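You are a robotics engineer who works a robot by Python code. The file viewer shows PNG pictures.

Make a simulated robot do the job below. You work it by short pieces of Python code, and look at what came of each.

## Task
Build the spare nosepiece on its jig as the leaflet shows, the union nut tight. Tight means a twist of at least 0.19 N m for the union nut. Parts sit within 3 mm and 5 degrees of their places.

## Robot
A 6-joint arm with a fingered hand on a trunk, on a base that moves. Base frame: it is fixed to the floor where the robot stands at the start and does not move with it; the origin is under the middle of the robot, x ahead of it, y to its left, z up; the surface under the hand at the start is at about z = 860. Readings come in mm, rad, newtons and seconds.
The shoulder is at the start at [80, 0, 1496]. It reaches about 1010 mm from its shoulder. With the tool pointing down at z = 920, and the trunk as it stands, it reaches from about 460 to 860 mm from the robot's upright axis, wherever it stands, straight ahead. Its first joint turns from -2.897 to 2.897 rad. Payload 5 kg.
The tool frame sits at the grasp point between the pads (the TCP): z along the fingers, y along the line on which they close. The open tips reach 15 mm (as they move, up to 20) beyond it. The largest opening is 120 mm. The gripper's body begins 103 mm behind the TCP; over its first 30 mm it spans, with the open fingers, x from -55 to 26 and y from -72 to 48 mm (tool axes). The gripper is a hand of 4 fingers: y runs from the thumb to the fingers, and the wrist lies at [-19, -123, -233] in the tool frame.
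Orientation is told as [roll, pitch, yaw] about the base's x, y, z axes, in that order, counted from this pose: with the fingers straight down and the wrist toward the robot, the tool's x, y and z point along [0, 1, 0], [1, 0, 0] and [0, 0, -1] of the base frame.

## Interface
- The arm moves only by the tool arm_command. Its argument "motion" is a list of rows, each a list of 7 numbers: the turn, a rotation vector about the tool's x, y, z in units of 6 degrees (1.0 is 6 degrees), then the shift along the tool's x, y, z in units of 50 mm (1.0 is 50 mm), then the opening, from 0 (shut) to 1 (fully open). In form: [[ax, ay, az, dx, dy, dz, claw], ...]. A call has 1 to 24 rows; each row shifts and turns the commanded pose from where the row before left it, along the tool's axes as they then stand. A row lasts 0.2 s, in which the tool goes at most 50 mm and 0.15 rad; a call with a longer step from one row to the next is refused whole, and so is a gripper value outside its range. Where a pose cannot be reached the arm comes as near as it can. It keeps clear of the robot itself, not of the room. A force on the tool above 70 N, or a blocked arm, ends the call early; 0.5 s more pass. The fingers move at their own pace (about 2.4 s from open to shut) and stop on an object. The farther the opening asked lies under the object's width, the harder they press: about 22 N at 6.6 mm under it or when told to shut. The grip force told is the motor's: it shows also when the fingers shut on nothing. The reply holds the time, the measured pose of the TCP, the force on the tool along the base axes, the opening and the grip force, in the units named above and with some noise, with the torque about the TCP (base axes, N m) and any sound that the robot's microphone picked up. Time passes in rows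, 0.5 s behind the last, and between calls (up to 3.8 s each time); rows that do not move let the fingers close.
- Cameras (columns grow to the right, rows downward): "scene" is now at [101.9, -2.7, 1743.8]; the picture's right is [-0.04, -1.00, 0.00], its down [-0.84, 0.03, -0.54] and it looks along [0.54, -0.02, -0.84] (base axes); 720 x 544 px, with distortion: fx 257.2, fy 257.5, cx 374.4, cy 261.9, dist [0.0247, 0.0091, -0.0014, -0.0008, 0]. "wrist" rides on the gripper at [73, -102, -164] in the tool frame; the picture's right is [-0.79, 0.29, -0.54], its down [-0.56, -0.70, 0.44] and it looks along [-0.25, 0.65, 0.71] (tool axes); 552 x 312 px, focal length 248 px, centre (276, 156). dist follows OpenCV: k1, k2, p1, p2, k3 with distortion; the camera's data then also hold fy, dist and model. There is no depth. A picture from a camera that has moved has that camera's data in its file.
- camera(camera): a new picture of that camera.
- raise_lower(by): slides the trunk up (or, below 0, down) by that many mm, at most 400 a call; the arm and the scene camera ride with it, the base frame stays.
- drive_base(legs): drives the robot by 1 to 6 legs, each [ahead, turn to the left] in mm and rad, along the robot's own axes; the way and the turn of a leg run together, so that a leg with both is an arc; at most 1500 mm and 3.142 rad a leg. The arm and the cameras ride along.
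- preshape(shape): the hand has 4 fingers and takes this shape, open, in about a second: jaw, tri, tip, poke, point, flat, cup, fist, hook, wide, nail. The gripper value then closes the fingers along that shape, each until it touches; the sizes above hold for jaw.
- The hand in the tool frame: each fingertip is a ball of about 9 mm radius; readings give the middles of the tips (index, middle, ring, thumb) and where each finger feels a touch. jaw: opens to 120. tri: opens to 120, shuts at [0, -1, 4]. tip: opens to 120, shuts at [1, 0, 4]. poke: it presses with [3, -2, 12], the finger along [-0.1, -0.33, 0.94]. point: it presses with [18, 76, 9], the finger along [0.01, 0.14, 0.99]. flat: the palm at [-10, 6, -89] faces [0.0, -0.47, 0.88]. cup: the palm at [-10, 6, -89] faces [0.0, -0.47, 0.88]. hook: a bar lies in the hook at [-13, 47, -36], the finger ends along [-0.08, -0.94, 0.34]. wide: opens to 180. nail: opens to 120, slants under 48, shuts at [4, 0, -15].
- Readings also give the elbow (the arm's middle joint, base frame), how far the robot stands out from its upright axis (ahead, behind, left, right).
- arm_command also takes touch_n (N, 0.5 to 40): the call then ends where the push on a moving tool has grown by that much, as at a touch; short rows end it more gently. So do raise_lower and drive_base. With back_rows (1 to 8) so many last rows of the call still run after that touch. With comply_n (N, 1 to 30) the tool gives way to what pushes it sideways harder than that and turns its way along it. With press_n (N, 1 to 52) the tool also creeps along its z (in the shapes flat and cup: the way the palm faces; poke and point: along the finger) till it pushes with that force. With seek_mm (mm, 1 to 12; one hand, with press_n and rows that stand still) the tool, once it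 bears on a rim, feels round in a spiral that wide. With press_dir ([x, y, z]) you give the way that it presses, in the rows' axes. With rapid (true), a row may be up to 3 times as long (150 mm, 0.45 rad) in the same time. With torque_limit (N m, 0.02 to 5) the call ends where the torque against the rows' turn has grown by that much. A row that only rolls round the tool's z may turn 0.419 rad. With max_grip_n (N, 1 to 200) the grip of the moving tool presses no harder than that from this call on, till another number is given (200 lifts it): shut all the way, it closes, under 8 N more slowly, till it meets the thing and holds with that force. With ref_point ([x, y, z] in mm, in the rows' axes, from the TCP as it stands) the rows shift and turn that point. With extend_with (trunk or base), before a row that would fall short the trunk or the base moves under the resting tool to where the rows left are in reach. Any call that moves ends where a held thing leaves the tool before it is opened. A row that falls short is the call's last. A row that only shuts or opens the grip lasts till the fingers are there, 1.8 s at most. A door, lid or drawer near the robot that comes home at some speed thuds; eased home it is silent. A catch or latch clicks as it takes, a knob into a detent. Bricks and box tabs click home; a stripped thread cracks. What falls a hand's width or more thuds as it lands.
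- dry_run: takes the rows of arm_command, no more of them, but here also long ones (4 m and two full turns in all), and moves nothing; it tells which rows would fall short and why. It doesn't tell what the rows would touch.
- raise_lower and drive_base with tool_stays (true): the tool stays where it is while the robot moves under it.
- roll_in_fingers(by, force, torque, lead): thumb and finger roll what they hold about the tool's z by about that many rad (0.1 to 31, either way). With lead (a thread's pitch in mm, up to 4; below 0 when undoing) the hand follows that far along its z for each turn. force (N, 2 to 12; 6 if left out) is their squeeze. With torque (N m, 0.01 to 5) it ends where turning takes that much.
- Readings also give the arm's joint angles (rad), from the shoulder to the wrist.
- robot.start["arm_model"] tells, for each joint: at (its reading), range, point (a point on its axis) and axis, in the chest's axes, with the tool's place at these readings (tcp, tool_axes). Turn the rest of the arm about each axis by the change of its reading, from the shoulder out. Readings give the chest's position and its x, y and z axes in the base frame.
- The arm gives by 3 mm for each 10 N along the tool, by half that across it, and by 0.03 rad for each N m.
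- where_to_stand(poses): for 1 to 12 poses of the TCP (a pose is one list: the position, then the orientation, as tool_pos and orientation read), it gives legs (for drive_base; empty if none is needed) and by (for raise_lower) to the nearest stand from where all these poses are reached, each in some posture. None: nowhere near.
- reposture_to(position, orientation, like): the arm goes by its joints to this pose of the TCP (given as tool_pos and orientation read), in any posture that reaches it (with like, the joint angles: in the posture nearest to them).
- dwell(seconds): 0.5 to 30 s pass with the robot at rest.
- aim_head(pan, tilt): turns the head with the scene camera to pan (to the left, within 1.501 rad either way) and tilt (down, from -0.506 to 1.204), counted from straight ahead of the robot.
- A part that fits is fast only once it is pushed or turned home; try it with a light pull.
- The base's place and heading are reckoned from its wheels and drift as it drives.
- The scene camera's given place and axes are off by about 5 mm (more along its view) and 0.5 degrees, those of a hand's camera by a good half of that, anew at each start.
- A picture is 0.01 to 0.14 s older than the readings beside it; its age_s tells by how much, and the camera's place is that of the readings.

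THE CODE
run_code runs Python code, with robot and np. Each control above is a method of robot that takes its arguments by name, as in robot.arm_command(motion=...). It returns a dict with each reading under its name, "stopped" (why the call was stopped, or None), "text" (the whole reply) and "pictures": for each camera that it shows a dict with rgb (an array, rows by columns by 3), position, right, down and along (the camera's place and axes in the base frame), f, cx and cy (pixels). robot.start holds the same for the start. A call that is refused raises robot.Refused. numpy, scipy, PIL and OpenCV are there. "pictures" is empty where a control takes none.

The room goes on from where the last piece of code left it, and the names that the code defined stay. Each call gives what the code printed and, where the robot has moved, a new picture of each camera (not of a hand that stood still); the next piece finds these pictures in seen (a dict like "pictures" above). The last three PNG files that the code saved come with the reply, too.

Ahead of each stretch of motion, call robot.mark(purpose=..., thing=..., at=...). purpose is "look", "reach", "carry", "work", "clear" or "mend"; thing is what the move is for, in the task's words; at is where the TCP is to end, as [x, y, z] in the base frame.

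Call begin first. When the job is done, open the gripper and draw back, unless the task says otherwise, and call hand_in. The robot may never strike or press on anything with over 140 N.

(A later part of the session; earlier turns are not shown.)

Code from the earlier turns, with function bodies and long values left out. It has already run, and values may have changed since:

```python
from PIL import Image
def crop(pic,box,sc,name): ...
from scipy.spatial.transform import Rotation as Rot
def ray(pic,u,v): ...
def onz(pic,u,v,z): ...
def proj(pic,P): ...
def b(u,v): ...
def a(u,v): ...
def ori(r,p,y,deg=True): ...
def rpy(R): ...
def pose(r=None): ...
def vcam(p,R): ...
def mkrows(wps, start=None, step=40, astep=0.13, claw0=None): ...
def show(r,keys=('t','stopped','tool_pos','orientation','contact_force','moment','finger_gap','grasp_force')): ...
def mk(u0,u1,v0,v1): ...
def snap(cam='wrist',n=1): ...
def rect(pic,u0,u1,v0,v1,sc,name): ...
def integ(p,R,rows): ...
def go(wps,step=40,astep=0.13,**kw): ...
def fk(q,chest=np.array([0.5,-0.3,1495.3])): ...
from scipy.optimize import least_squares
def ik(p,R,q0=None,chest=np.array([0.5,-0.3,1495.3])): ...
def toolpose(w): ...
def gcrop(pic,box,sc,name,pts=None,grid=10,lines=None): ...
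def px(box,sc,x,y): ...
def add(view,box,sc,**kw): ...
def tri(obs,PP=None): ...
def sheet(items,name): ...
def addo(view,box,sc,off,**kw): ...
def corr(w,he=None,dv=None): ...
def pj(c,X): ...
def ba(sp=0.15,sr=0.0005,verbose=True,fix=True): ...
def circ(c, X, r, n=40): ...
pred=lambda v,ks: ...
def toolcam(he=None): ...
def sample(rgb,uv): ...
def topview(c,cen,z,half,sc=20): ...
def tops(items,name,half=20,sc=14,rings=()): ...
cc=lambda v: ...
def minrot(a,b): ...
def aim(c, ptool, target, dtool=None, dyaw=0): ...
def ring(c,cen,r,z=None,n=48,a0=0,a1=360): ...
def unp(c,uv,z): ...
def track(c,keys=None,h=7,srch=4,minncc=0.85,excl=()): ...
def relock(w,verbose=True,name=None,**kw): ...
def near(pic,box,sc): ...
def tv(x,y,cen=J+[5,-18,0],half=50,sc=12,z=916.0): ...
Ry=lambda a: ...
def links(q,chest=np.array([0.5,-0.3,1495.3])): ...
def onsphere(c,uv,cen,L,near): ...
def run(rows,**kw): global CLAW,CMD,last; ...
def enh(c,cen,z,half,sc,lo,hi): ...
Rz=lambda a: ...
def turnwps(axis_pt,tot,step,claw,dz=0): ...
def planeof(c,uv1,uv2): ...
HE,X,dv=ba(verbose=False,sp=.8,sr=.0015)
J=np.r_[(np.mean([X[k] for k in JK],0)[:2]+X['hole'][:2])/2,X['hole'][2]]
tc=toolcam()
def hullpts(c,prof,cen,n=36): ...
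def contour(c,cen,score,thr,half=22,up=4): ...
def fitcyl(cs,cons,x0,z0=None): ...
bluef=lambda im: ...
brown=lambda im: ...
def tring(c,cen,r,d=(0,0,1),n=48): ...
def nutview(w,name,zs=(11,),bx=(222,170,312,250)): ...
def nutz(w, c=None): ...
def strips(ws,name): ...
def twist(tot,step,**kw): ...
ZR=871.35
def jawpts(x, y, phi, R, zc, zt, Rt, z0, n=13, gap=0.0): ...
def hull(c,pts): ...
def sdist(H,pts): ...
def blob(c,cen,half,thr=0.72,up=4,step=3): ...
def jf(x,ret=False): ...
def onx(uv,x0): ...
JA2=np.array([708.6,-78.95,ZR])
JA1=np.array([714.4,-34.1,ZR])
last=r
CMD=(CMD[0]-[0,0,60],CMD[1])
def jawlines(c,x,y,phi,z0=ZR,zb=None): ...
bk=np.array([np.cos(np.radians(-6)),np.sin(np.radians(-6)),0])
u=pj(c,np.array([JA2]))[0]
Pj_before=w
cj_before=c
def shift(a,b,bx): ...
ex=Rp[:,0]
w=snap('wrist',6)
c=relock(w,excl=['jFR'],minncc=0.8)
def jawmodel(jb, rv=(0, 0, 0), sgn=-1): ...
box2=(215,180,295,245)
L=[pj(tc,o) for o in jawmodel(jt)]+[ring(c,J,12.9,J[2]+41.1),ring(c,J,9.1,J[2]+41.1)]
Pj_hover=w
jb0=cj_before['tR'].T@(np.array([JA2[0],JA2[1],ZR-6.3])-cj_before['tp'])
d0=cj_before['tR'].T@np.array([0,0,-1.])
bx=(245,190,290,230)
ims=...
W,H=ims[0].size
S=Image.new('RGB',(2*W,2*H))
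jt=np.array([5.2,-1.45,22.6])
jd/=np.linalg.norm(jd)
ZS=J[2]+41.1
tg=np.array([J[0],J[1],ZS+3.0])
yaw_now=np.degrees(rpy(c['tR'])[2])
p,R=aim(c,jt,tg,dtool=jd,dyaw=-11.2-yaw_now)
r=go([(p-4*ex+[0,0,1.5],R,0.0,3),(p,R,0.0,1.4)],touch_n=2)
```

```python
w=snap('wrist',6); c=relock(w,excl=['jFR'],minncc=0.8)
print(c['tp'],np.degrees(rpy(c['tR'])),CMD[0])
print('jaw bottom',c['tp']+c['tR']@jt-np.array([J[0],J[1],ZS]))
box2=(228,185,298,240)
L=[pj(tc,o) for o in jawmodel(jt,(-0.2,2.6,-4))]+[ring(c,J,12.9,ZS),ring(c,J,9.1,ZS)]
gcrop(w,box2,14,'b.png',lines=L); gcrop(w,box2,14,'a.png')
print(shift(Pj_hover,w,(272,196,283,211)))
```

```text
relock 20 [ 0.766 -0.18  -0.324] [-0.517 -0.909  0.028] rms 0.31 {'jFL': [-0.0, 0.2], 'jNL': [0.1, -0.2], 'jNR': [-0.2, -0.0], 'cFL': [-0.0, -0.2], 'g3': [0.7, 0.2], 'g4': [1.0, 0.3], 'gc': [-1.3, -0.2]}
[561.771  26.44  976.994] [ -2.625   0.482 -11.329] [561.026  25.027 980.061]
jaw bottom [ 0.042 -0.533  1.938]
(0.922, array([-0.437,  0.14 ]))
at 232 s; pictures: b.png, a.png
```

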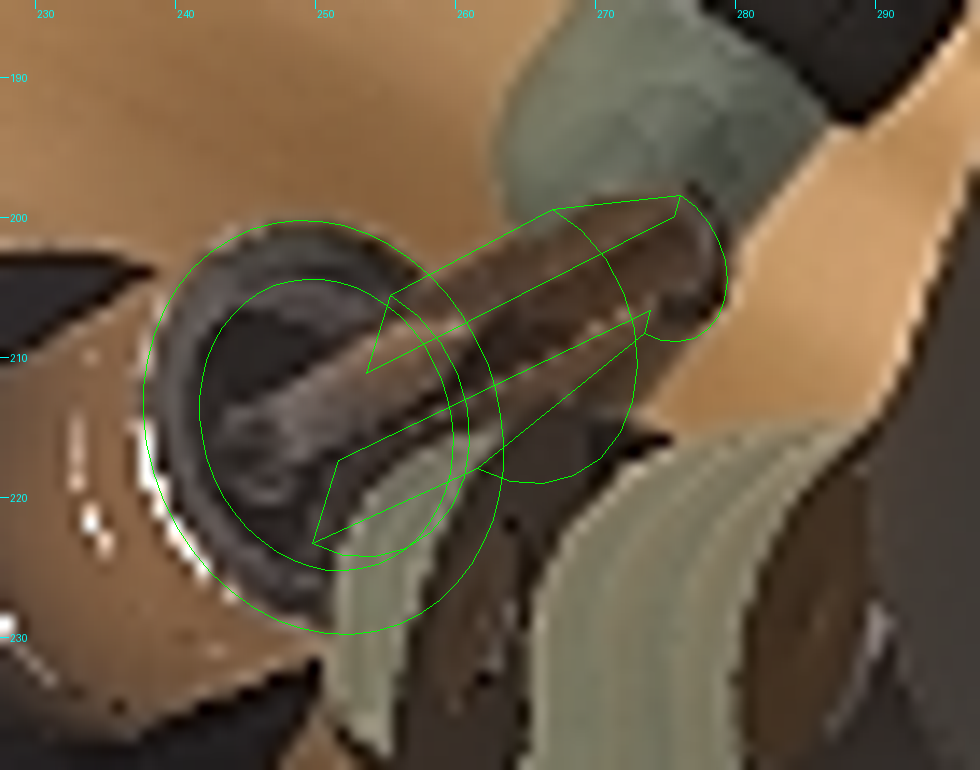

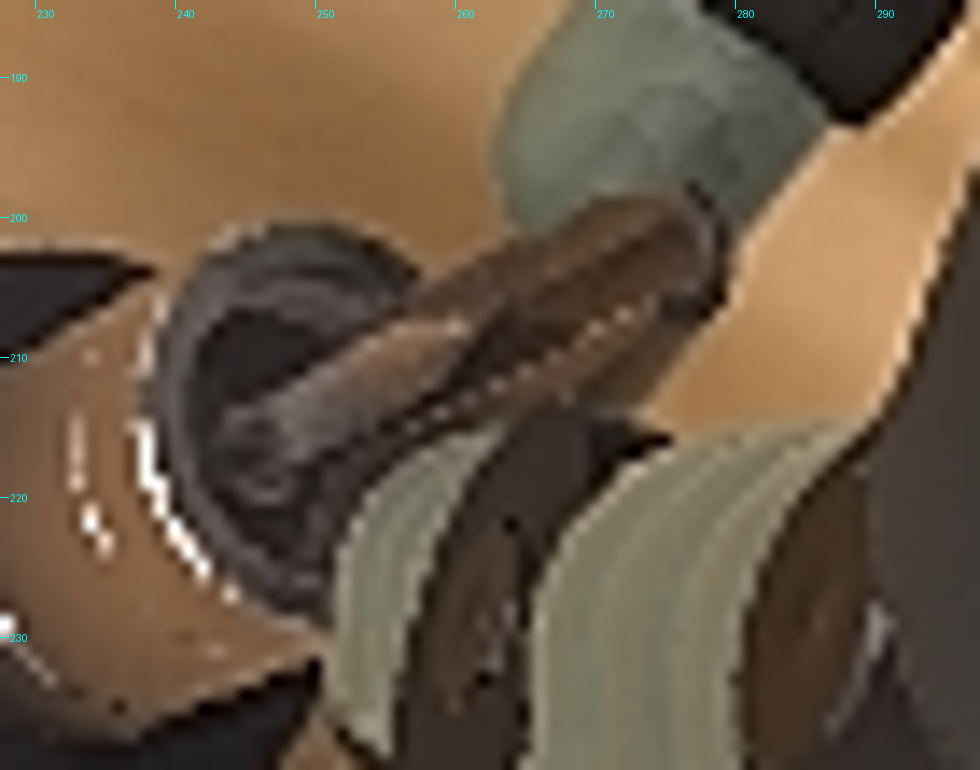

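```python
p0=CMD[0].copy(); Pj_over=w; cj_over=c
r=go([(p0+[0.05,0.7,-1.2],None,0.0,1.5),(p0+[0.05,0.7,-7],None,0.0,1.2),(p0+[0.05,0.5,-9.8],None,0.0,0.7)],touch_n=2); print(r['fingertips'],r['touch'])
w=snap('wrist',6); c=relock(w,excl=['jFR'],minncc=0.8)
print(c['tp'],np.degrees(rpy(c['tR'])),CMD[0])
print('jaw bottom',c['tp']+c['tR']@jt-np.array([J[0],J[1],ZS]))
L=[pj(tc,o) for o in jawmodel(jt,(-0.2,2.6,-4))]+[ring(c,J,12.9,ZS),ring(c,J,9.1,ZS)]
gcrop(w,box2,14,'b.png',lines=L); gcrop(w,box2,14,'a.png')
print(shift(Pj_over,w,(272,196,283,211)))
```

```text
stopped in row 11: the force on the tool changed by as much as was asked; the commanded pose now lies on the row's line, as far along as the tool got
{'t': 234.6, 'stopped': "stopped in row 11: the force on the tool changed by as much as was asked; the commanded pose now lies on the row's line, as far along as the tool got", 'tool_pos': [560.7, 27.1, 969.0], 'orientation': [-0.045, 0.008, -0.199], 'contact_force': [-0.4, -0.7, 0.7], 'moment': [0.0, -0.01, -0.02], 'finger_gap': 9.6, 'grasp_force': 5.1}
[[1.6, 15.2, 5.1], [-11.4, -3.6, -67.1], [-33.2, -6.4, -76.1], [0.5, -15.7, 3.3]] [[3.8, 8.0, 5.5], None, None, [4.3, -9.1, 4.0]]
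relock 19 [ 0.155 -0.07  -0.702] [-0.184  0.071  1.237] rms 0.23 {'jFL': [0.0, 0.1], 'jNL': [0.0, 0.1], 'jNR': [-0.1, -0.2], 'cFL': [0.0, -0.2], 'g3': [0.7, 0.1], 'g4': [0.8, 0.1]}
[561.266  26.851 968.422] [ -2.562   0.436 -11.325] [561.076  25.527 970.261]
jaw bottom [-0.44  -0.101 -6.631]
(0.894, array([-0.796, -0.488]))
at 235 s; pictures: scene, wrist, b.png, a.png
```

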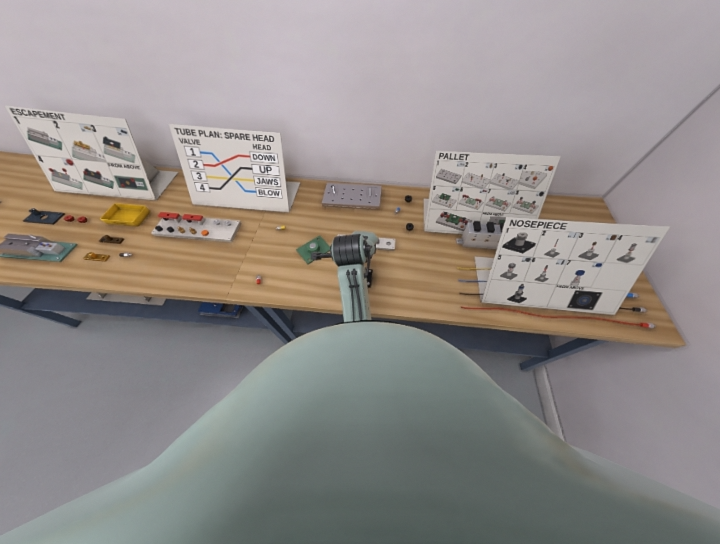

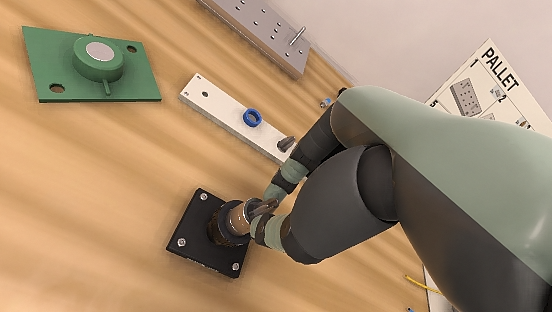

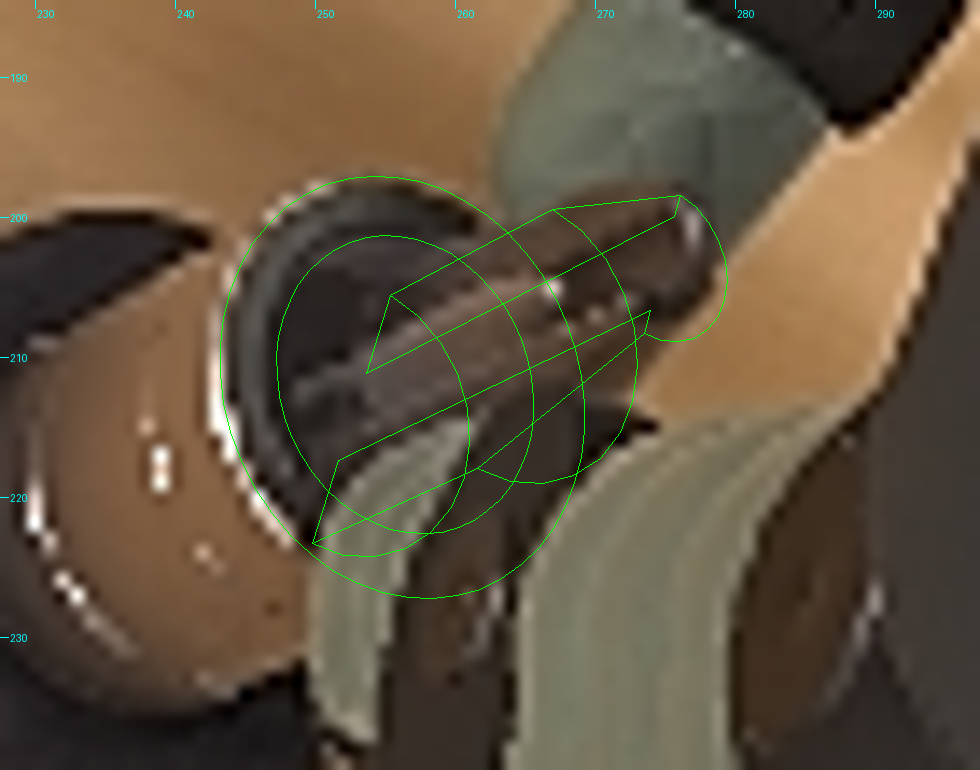

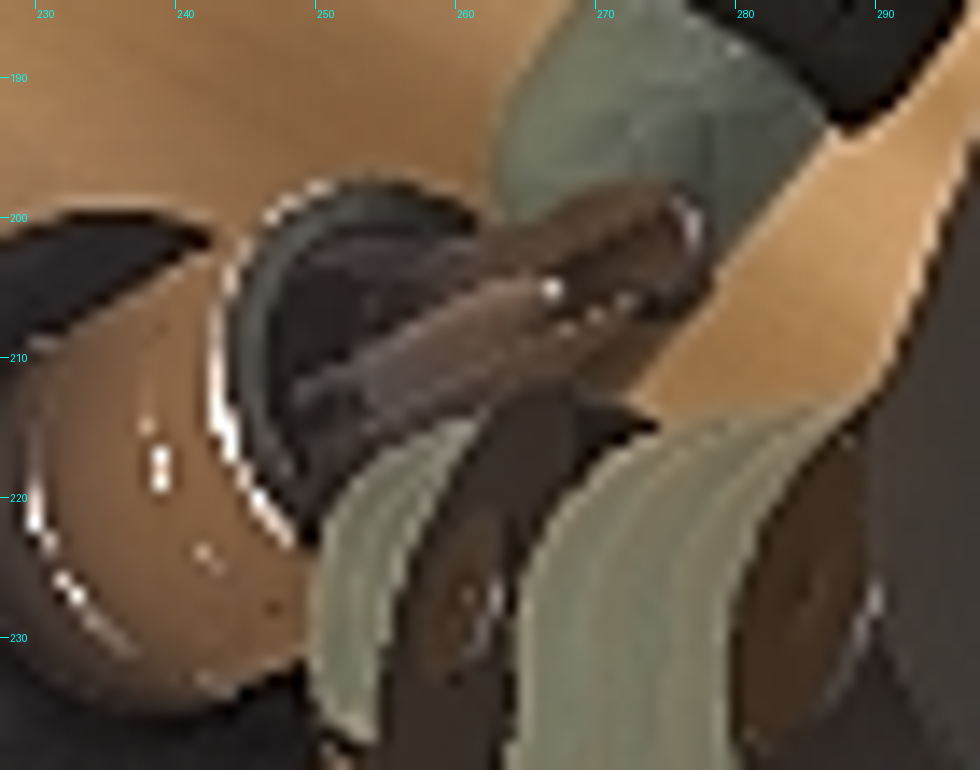

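```python
p0=CMD[0].copy(); Pj_in=w
r=run(mkrows([(p0+[0.3,-0.5,-1.2],None,0.0,0.5)],start=CMD)+[[0,0,0,0,0,0,0]]*3,touch_n=2.5); print(r['text'])
w=snap('wrist',6); c=relock(w,excl=['jFR'],minncc=0.8)
print(c['tp'],np.degrees(rpy(c['tR'])),CMD[0])
print('jaw bottom',c['tp']+c['tR']@jt-np.array([J[0],J[1],ZS]))
def jawworld(c,cen,phi):
    Q=Rot.from_euler('z',phi,degrees=True).as_matrix()@np.diag([1,-1,-1.])
    return [pj(c,np.array(cen)+o@Q.T) for o in jawmodel((0,0,0),sgn=1)]
L=jawworld(c,(J[0],J[1],ZS-8),-97.2)+[ring(c,J,12.9,ZS)]
gcrop(w,box2,14,'b.png',lines=L); gcrop(w,box2,14,'a.png')
```

```text
t: 236.0
tool_pos: [562.0, 26.4, 967.1]
orientation: [-0.045, 0.007, -0.199]
contact_force: [-0.6, 0.1, 1.7]
mean force: [0.21, -0.25, 1.71]
moment: [0.02, 0.0, 0.02]
finger_gap: 11.6
grasp_force: 4.8
shape: tip
fingertips: [[1.6, 15.2, 5.1], [-11.4, -3.6, -67.1], [-33.2, -6.4, -76.1], [0.6, -16.8, 4.3]]
touch: [[4.3, 6.8, 4.9], -, -, [3.5, -9.5, 3.3]]
joint angles: [-0.115, 0.072, 0.0, 2.135, -0.222, -1.599, 0.223]
elbow: [144.5, 8.5, 1031.5]
joints allow a turn about the tool's z of: [1.047, -1.571]
trunk travel left (down, up): [-715.0, 125.0]
robot x, y, heading: [0.1, -1.3, -0.001]
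stands out: [615.0, 296.0, 338.0, 338.0]
chest position: [0.1, -0.8, 1436.3]
chest axes: [[1.0, 0.0, 0.0001], [0.0, 1.0, 0.0], [-0.0001, 0.0, 1.0]]
head pan, tilt: [-0.04, 0.998]
relock 19 [-0.157 -0.176 -0.882] [-1.335 -0.629  1.826] rms 0.37 {'jFL': [-0.0, 0.2], 'jNL': [-0.2, 0.1], 'jNR': [-0.1, -0.1], 'cFL': [0.1, -0.1], 'g4': [1.0, 0.4], 'gc': [-1.8, -0.4]}
[562.03   26.922 967.879] [ -2.576   0.443 -11.341] [561.376  25.027 969.061]
jaw bottom [ 0.321 -0.034 -7.174]
at 236 s; pictures: scene, wrist, b.png, a.png
```

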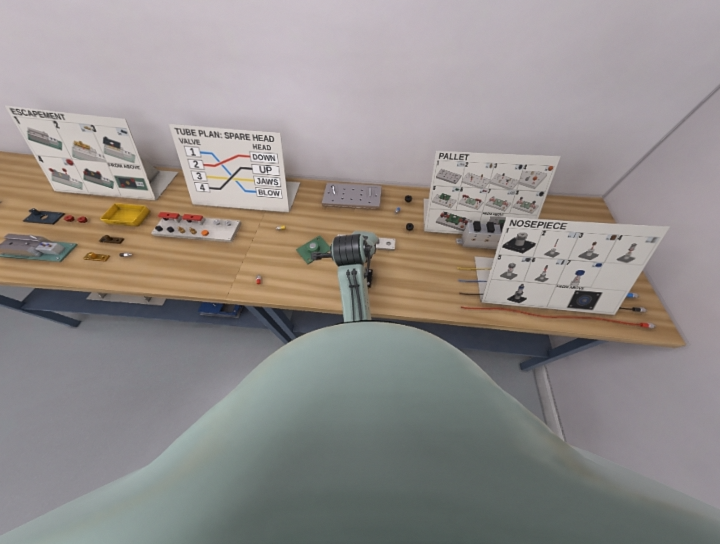

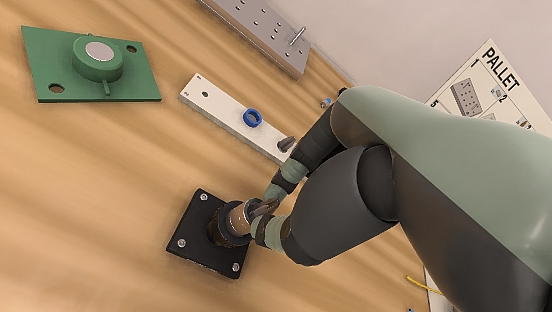

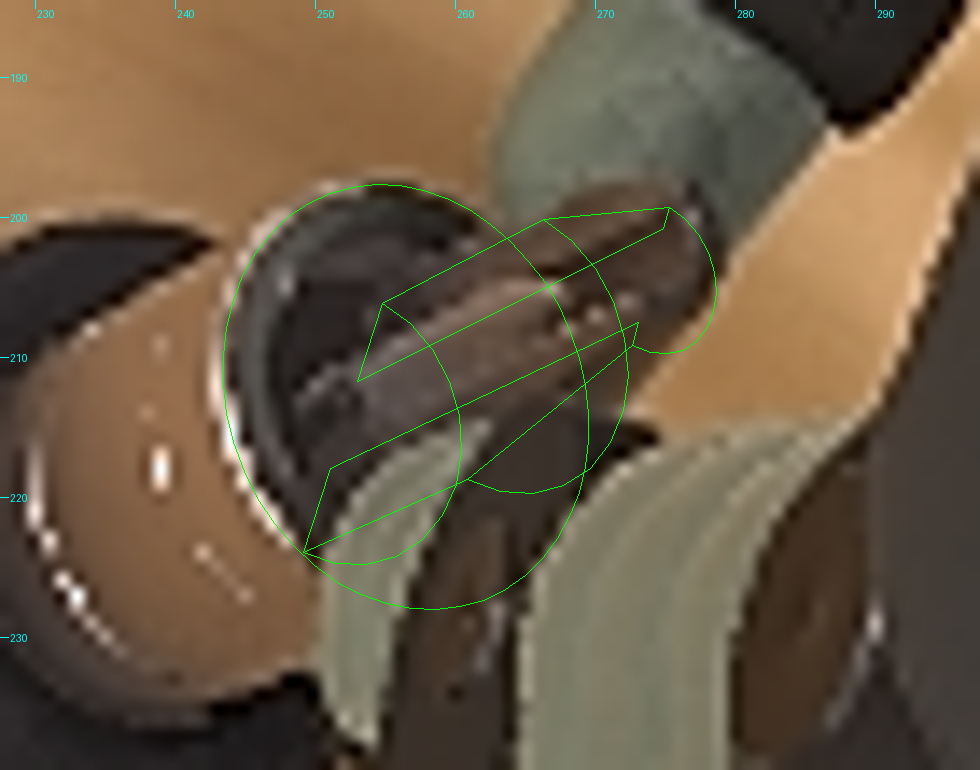

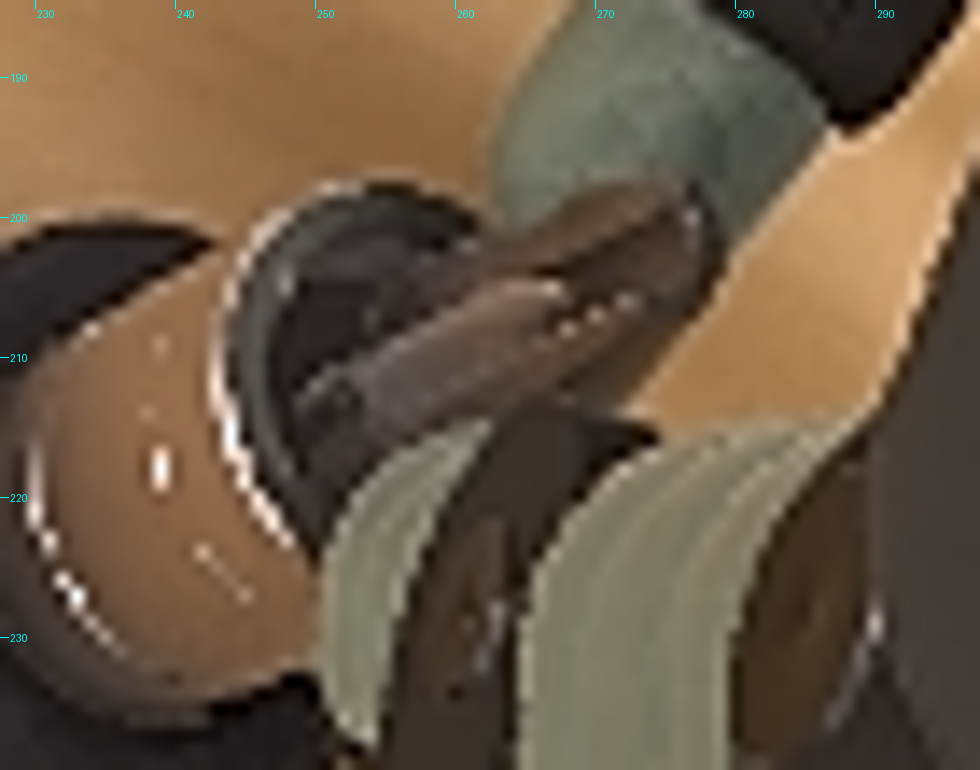

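```python
p0=CMD[0].copy()
robot.mark(purpose='clear',thing='jaw',at=[float(p0[0]),float(p0[1]),float(p0[2]+32)])
r=go([(p0+[0,0,0.4],None,0.1),(p0+[0,0,0.5],None,0.15),(p0+[0,0,0.6],None,0.2),(p0+[0,0,1.0],None,0.21),(p0+[0,0,8],None,0.21,4),(p0+[0,0,32],None,0.21,12)]); print(r['fingertips'],r['touch'])
w=snap('wrist',6); c=relock(w,excl=['jFR'],minncc=0.8)
print(c['tp'],np.degrees(rpy(c['tR'])),CMD[0])
u=pj(c,np.array([[J[0],J[1],ZS+8]]))[0].astype(int); box2=(u[0]-30,u[1]-27,u[0]+35,u[1]+25)
L=jawworld(c,(J[0],J[1],ZS-8),-97.2)+[ring(c,J,12.9,ZS)]
gcrop(w,box2,14,'b.png',lines=L); gcrop(w,box2,14,'a.png')
```

```text
{'t': 238.9, 'stopped': None, 'tool_pos': [561.9, 25.7, 999.5], 'orientation': [-0.045, 0.007, -0.199], 'contact_force': [0.2, -0.3, -0.2], 'moment': [0.01, -0.01, 0.0], 'finger_gap': 24.3, 'grasp_force': 0.1}
Traceback (most recent call last):
  File "code131", line 3, in <module>
    r=go([(p0+[0,0,0.4],None,0.1),(p0+[0,0,0.5],None,0.15),(p0+[0,0,0.6],None,0.2),(p0+[0,0,1.0],None,0.21),(p0+[0,0,8],None,0.21,4),(p0+[0,0,32],None,0.21,12)]); print(r['fingertips'],r['touch'])
                                                                                                                                                                                         ~^^^^^^^^^
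KeyError: 'touch'
at 239 s; pictures: scene, wrist
```

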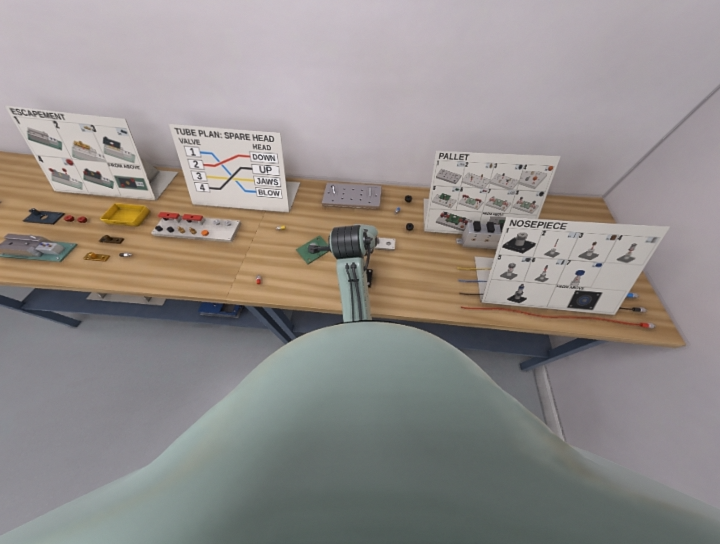

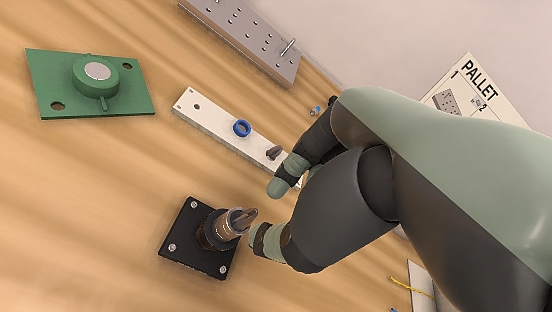

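```python
w=snap('wrist',6); c=relock(w,excl=['jFR'],minncc=0.8)
print(c['tp'],np.degrees(rpy(c['tR'])),CMD[0])
Pj_A=w; cj_A=c
u=pj(c,np.array([[J[0],J[1],ZS+8]]))[0].astype(int); box2=(u[0]-25,u[1]-22,u[0]+25,u[1]+22)
L=jawworld(c,(J[0],J[1],ZS-7.3),-97.2)+[ring(c,J,12.9,ZS)]
gcrop(w,box2,18,'b.png',lines=L); gcrop(w,box2,18,'a.png')
```

```text
relock 22 [-0.585  0.845 -1.041] [ 0.114 -0.213 -1.016] rms 0.45 {'jFL': [-0.2, 0.3], 'jNL': [-0.1, 0.2], 'jNR': [-0.3, -0.1], 'cFL': [-0.0, -0.1], 'g3': [0.7, 0.3], 'g4': [0.9, 0.4], 'gc': [-2.4, -0.6]}
[561.505  26.767 999.489] [ -2.646   0.39  -11.313] [ 561.376   25.027 1001.061]
at 239 s; pictures: b.png, a.png
```

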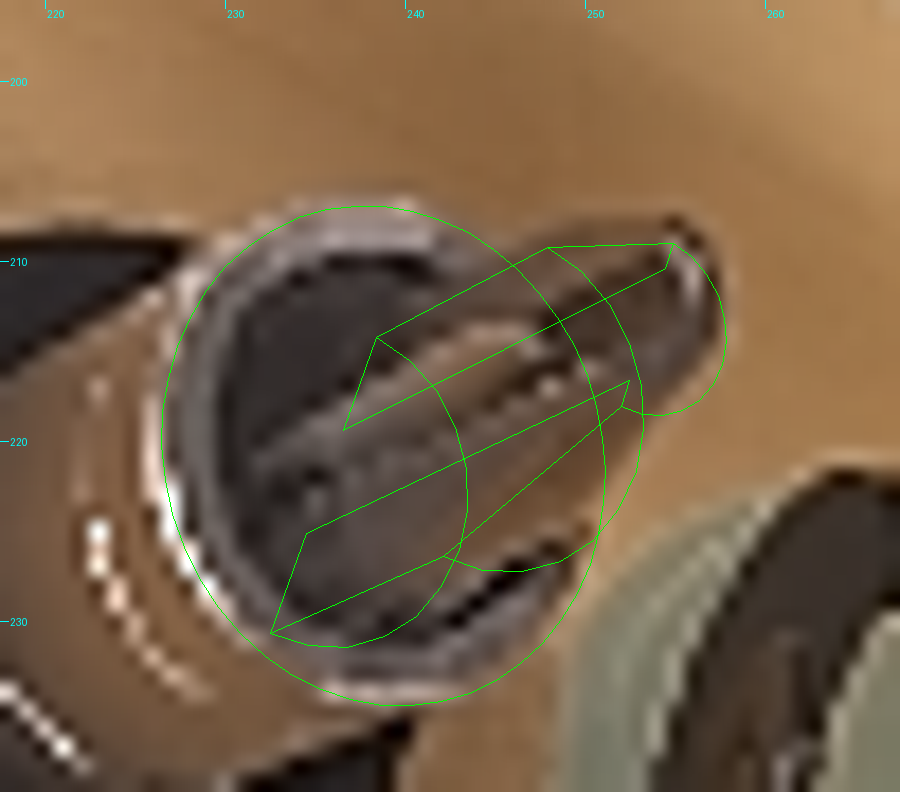

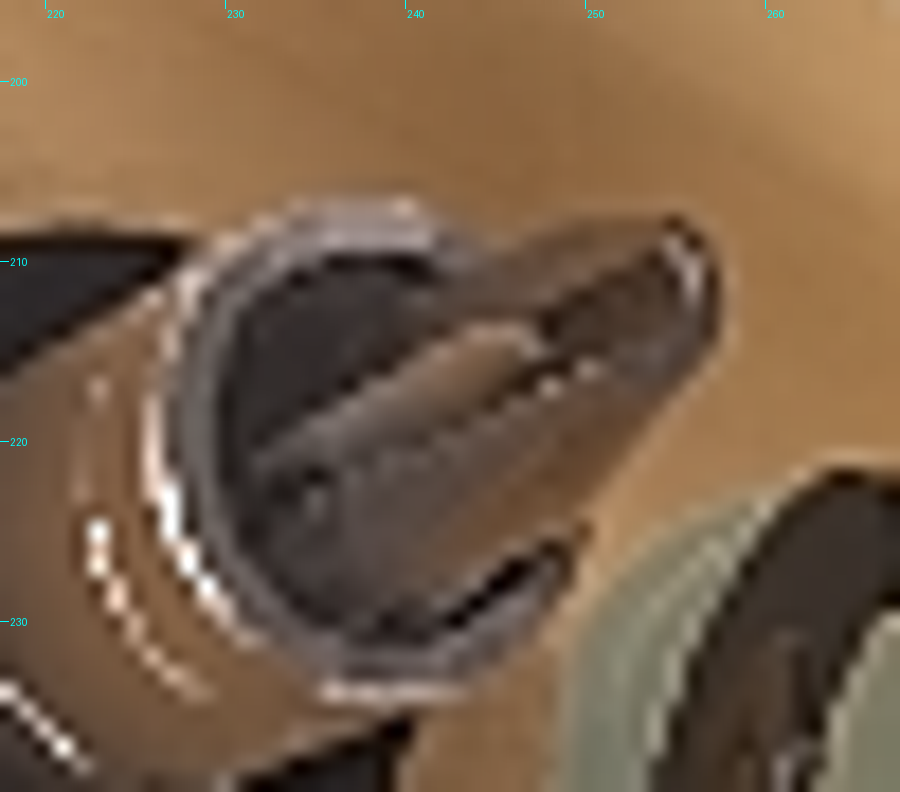

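```python
Rg=ori(0,0,-97)
tgt=np.array([JA1[0],JA1[1],ZR+11.5])+1.1*bk
pg=tgt-Rg@np.array([0.85,-0.5,4.6]); print(pg)
ph=pg+[0,0,30]
p0=CMD[0].copy()
wps=[(p0+[20,-6,6],ori(0,0,-22),0.2,20),(np.array([680,-20,975.]),ori(0,0,-80),0.2,30),(ph+[-4,2,18],Rg,0.2,25),(ph,Rg,0.2,12)]
rows=mkrows(wps,start=CMD,astep=0.14); print(len(rows))
print(robot.dry_run(motion=rows+mkrows([(pg,Rg,0.2)],start=(ph,Rg)))['text'])
print(ik(pg,Rg,last['joint_angles'] if 'joint_angles' in last else last['joint angles'],chest=np.array([0.5,-0.3,1435.3])))
```

```text
[714.589 -34.608 887.45 ]
15
every row is in reach
fingertips at the last pose, as now bent (base frame): [[712.0, -56.0, 880.0], [704.0, -29.0, 940.0], [683.0, -22.0, 951.0], [717.0, -12.0, 881.0]]
(array([-0.142,  0.713,  0.   ,  0.876, -0.631, -1.743,  1.773]), np.float64(5.683066998189531e-10))
at 239 s; pictures: scene, wrist
```

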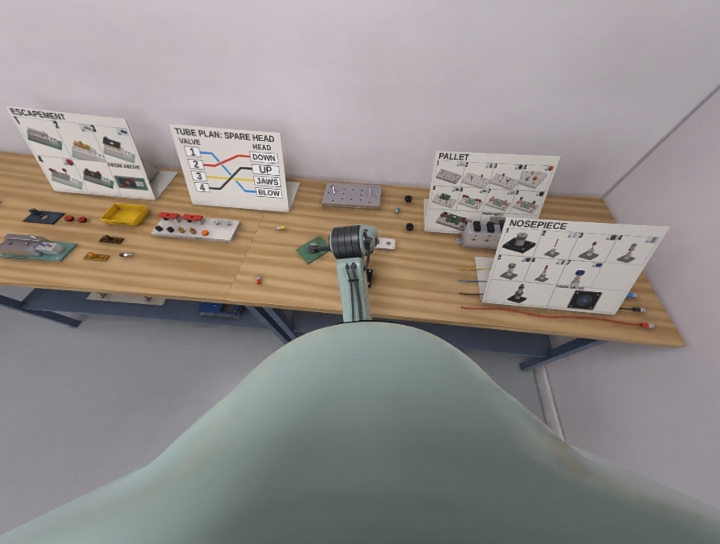

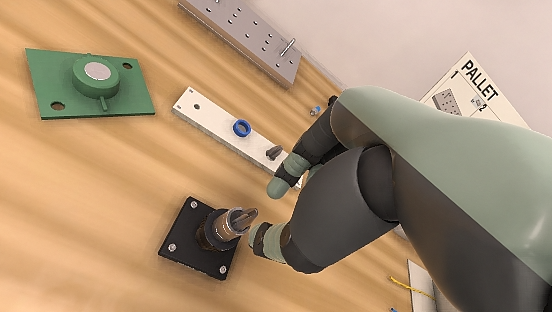

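```python
robot.mark(purpose='reach',thing='jaw',at=[float(x) for x in pg])
r=run(rows); show(r)
w=snap('wrist',6); c=relock(w,excl=['jFR'],minncc=0.8)
print(c['tp'],np.degrees(rpy(c['tR'])),CMD[0])
u=pj(c,np.array([JA1]))[0].astype(int); box2=(u[0]-45,u[1]-50,u[0]+55,u[1]+30)
L=jawworld(c,(JA1[0],JA1[1],ZR-6.3),-6)+[ring(c,JA1,9.1),ring(c,JA2,9.1)]
gcrop(w,box2,10,'b.png',lines=L); gcrop(w,box2,10,'a.png')
```

```text
{'t': 242.4, 'stopped': None, 'tool_pos': [716.1, -35.8, 914.4], 'orientation': [-0.001, 0.003, -1.7], 'contact_force': [0.0, 0.4, 0.6], 'moment': [0.0, 0.02, 0.03], 'finger_gap': 23.2, 'grasp_force': 0.1}
relock 1 [ 0.557 -0.654  0.228] [-0.074 -0.045  0.049] rms 0.07 {}
[716.248 -36.69  914.729] [ -0.023   0.244 -97.498] [714.589 -34.608 917.45 ]
at 242 s; pictures: scene, wrist, b.png, a.png
```

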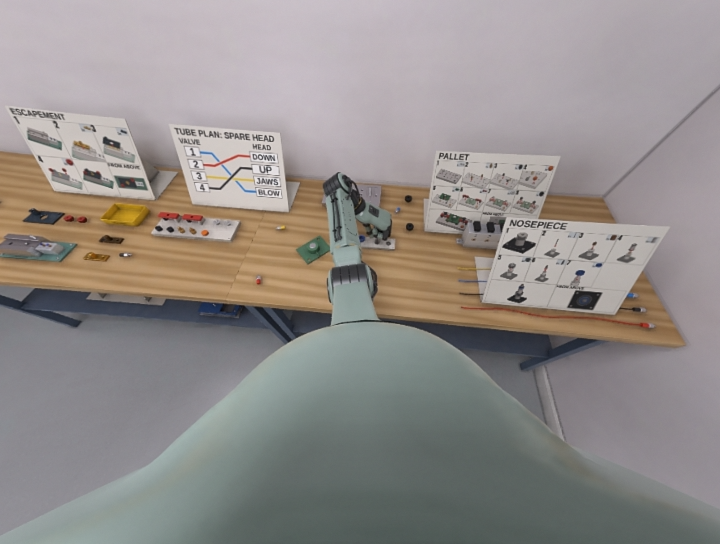

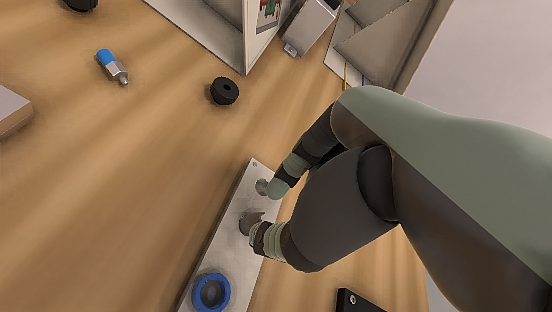

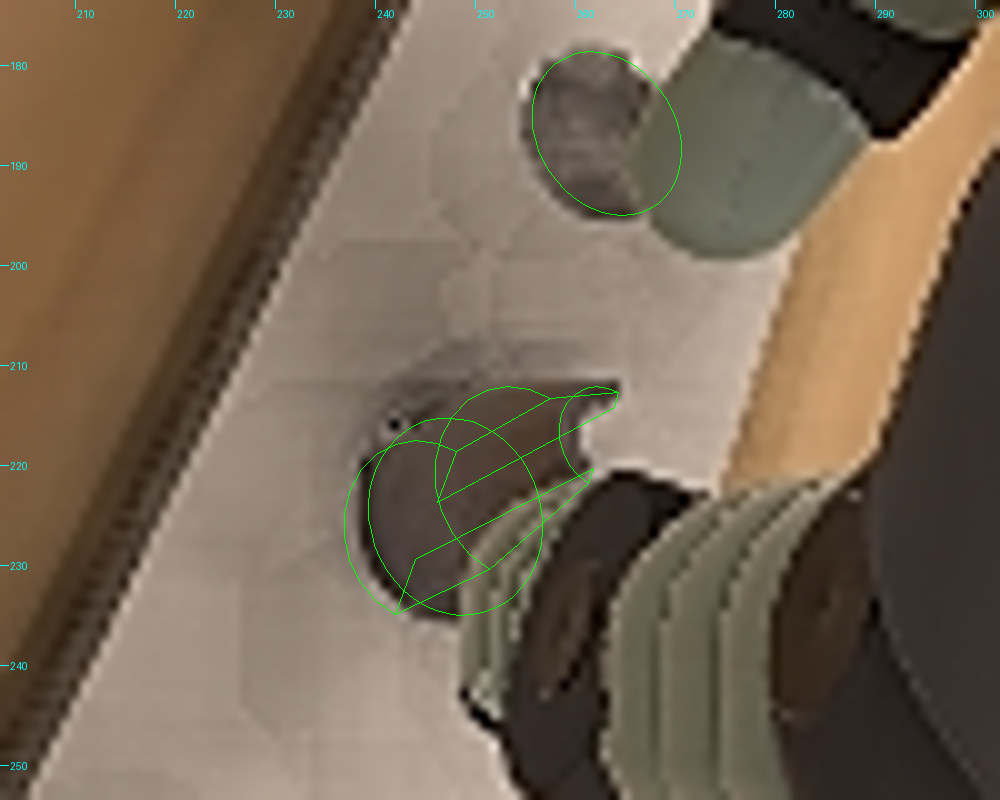

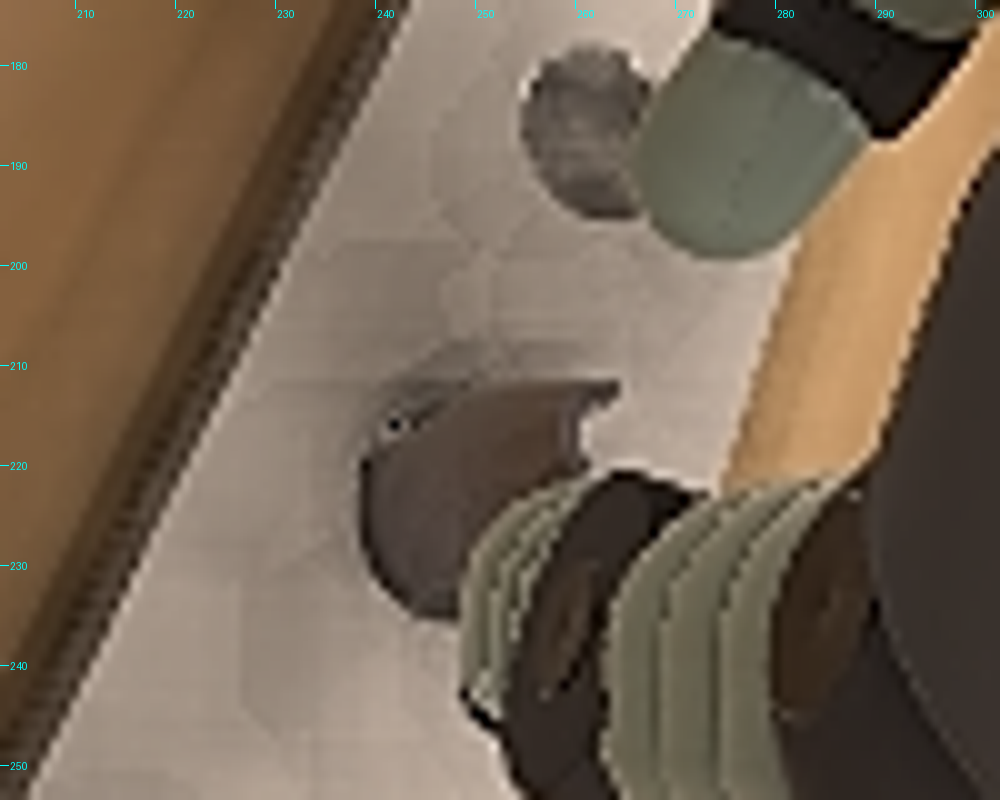

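```python
Pj1_hover=w; cj1_hover=c
p,R=aim(c,(0.85,-0.5,4.6),tgt+[0.4,-0.3,0],dtool=(0,0,1),dyaw=-97-np.degrees(rpy(c['tR'])[2]))
print(p,np.degrees(rpy(R)))
r=go([(p+[0,0,18],R,0.2,8),(p+[0,0,5],R,0.2,5),(p,R,0.2,2)],touch_n=3)
w=snap('wrist',6); c=relock(w,excl=['jFR'],minncc=0.8)
print(c['tp'],np.degrees(rpy(c['tR'])),CMD[0],r['fingertips'])
print('axis in tool',c['tR'].T@(np.array([JA1[0],JA1[1],ZR+11.5])-c['tp']))
u=pj(c,np.array([JA1]))[0].astype(int); box2=(u[0]-35,u[1]-50,u[0]+45,u[1]+20)
L=jawworld(c,(JA1[0],JA1[1],ZR-6.3),-6)+[ring(c,JA1,9.1),ring(c,JA2,9.1)]
gcrop(w,box2,12,'b.png',lines=L); gcrop(w,box2,12,'a.png')
```

```text
[713.331 -32.825 890.171] [  0.021  -0.244 -96.502]
{'t': 244.3, 'stopped': None, 'tool_pos': [713.5, -31.7, 887.7], 'orientation': [-0.001, -0.007, -1.693], 'contact_force': [-0.3, 0.1, -0.1], 'moment': [-0.03, 0.0, 0.01], 'finger_gap': 23.2, 'grasp_force': 0.2}
no features
[713.74  -34.08  886.085] [ -0.011  -0.254 -96.954] [713.331 -32.825 890.171] [[1.2, 20.9, 5.3], [-11.4, -4.2, -54.1], [-32.8, -8.3, -65.9], [-0.2, -21.9, 4.1]]
axis in tool [ 0.658 -0.074  3.234]
at 244 s; pictures: scene, wrist, b.png, a.png
```

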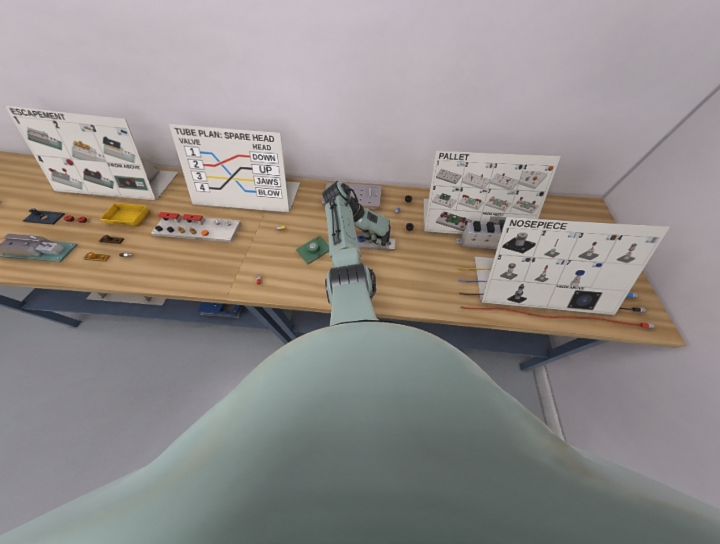

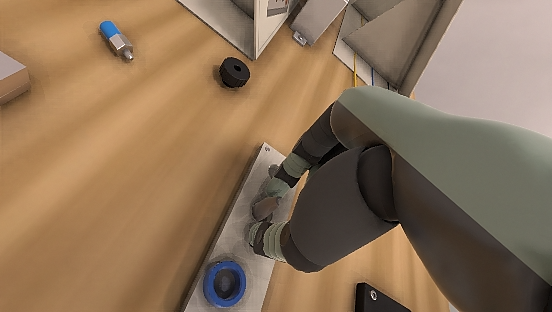

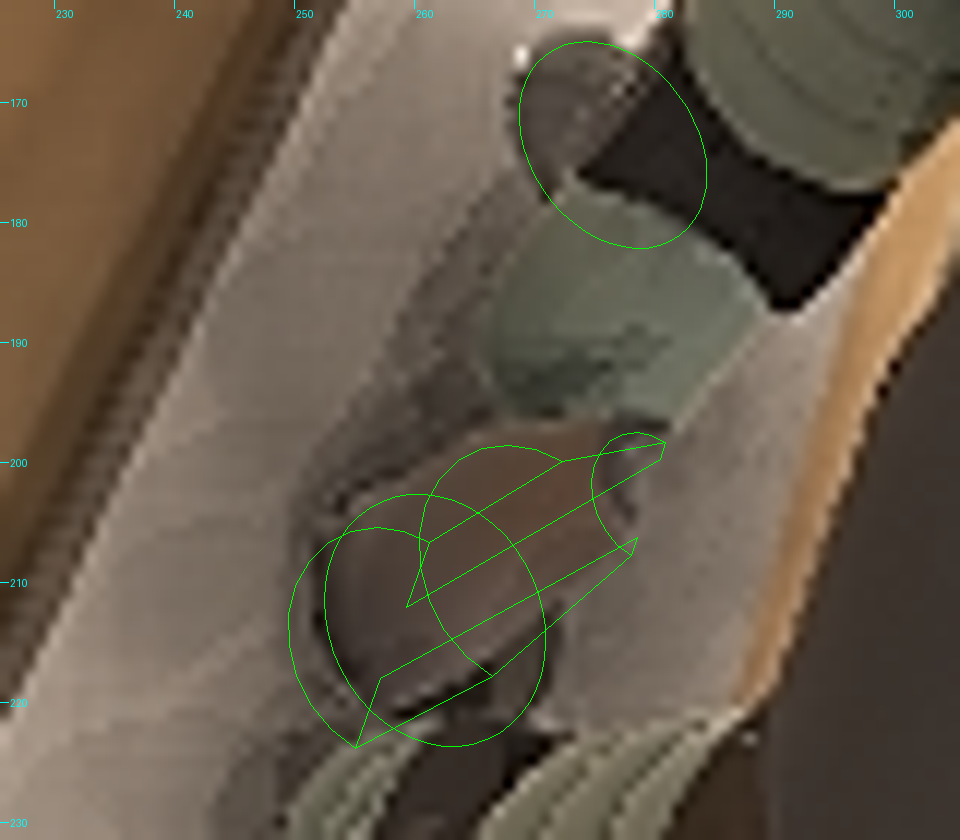

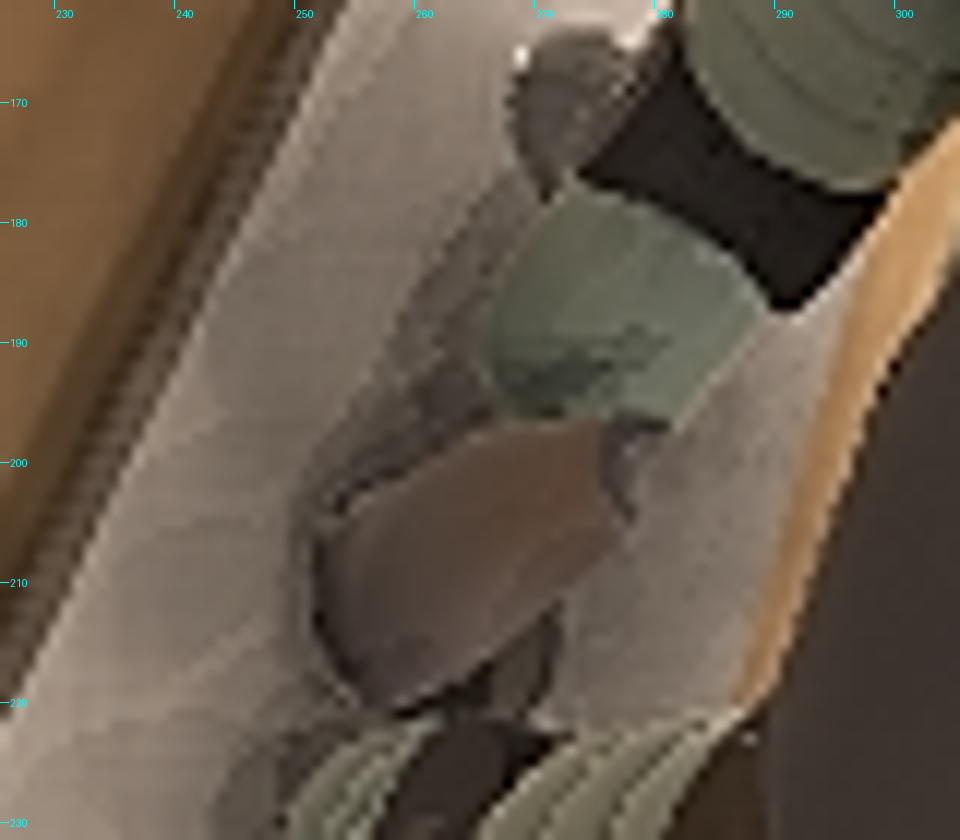

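```python
print({k:np.round(v,1).tolist() for k,v in X.items() if k[0] in 'jcr'})
print(pj(c,np.array([X['jFR']])))
gcrop(w,(350,275,400,312),14,'a.png',pts=pj(c,np.array([X['jFR']])))
RC=np.array([730.6,27.6,881.5])
gcrop(w,(195,250,260,312),14,'b.png',lines=[ring(c,RC,13.5),ring(c,RC,9),ring(c,RC,13.5,ZR)])
gcrop(w,(250,135,300,185),14,'c.png',lines=[ring(c,JA2,9.7)])
```

```text
{'jFL': [590.7, 58.6, 874.9], 'jNL': [539.1, 65.6, 875.1], 'jFR': [583.0, -2.8, 875.0], 'cFL': [600.7, 66.3, 870.9], 'cFR': [590.7, -12.5, 870.9], 'jNR': [531.3, 4.1, 875.0], 'rFL': [752.3, 116.2, 871.6], 'rNL': [714.9, 121.2, 871.8], 'j1tip': [715.9, -33.1, 900.4], 'rFR': [724.7, -99.6, 871.7], 'rNR': [687.2, -94.8, 871.7], 'rcFR': [729.8, -106.9, 871.3], 'rcNR': [680.3, -100.4, 871.4], 'j2tip': [710.3, -78.1, 900.7], 'rcFL': [759.4, 121.7, 871.4], 'rcNL': [710.0, 127.9, 871.3]}
[[373.978 295.993]]
at 244 s; pictures: a.png, b.png, c.png
```

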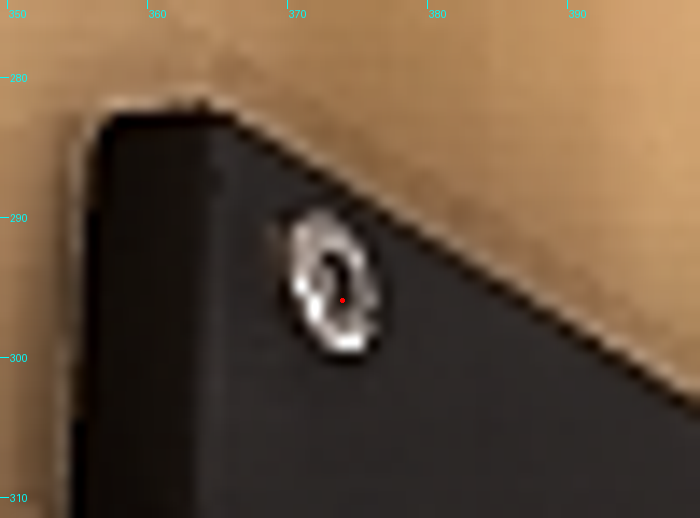

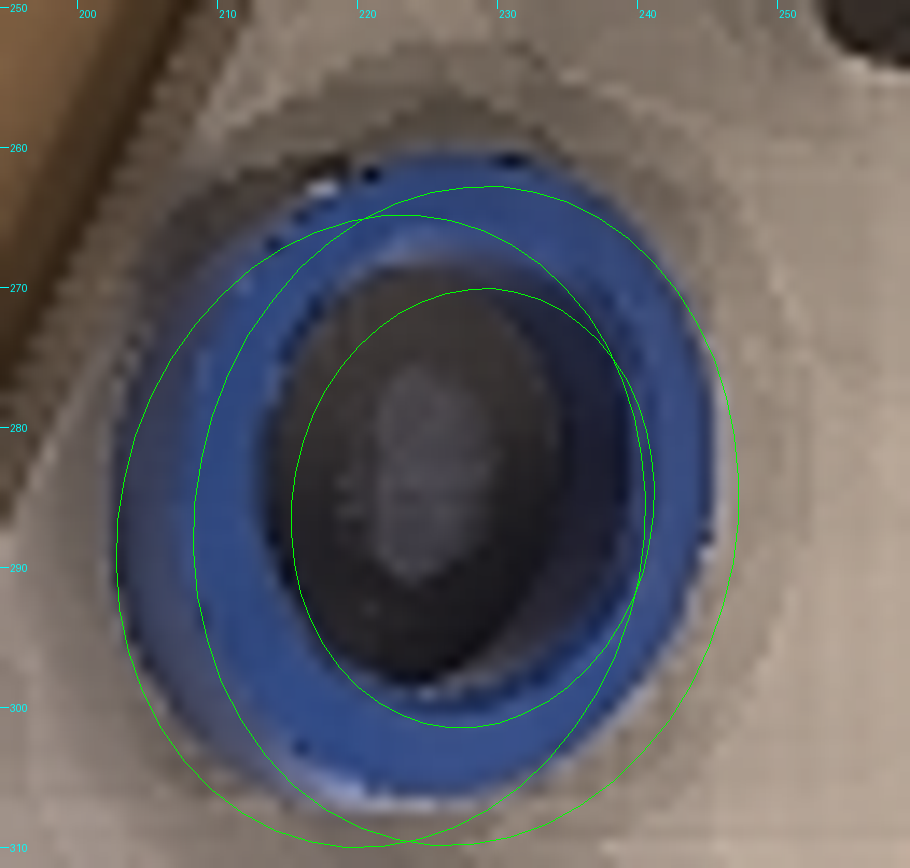

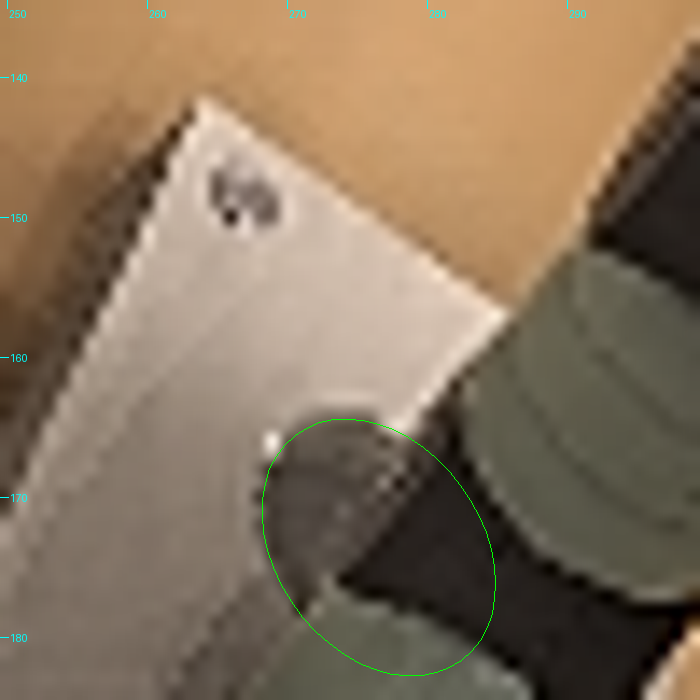

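```python
def manlock(w,ob,sv=np.array([1.5]*3+[.001]*3)):
    ks=list(ob); obs=np.array([ob[k] for k in ks]); XX=np.array([X[k] for k in ks])
    o=least_squares(lambda x:np.r_[x,((pj(corr(w,HE,x*sv),XX)-obs)/.3).ravel()],np.zeros(6))
    c2=corr(w,HE,o.x*sv); print('manlock',o.x*sv,(pj(c2,XX)-obs).round(1).tolist()); return c2
c=manlock(w,{'jFR':(373.3,294.7),'rFR':(266.8,148.5),'rcFR':(263.8,141.3)})
print(c['tp'],np.degrees(rpy(c['tR'])))
print('axis in tool',c['tR'].T@(np.array([JA1[0],JA1[1],ZR+11.5])-c['tp']))
L=jawworld(c,(JA1[0],JA1[1],ZR-6.3),-6)+[ring(c,JA1,9.7),ring(c,JA2,9.7)]
gcrop(w,box2,12,'b.png',lines=L)
```

```text
manlock [-0.77   0.84   0.146 -0.    -0.    -0.   ] [[-0.1, 0.1], [0.0, 0.2], [0.0, -0.2]]
[712.97  -33.239 886.231] [ -0.006  -0.258 -96.963]
axis in tool [1.524 0.666 3.384]
at 244 s; pictures: b.png
```

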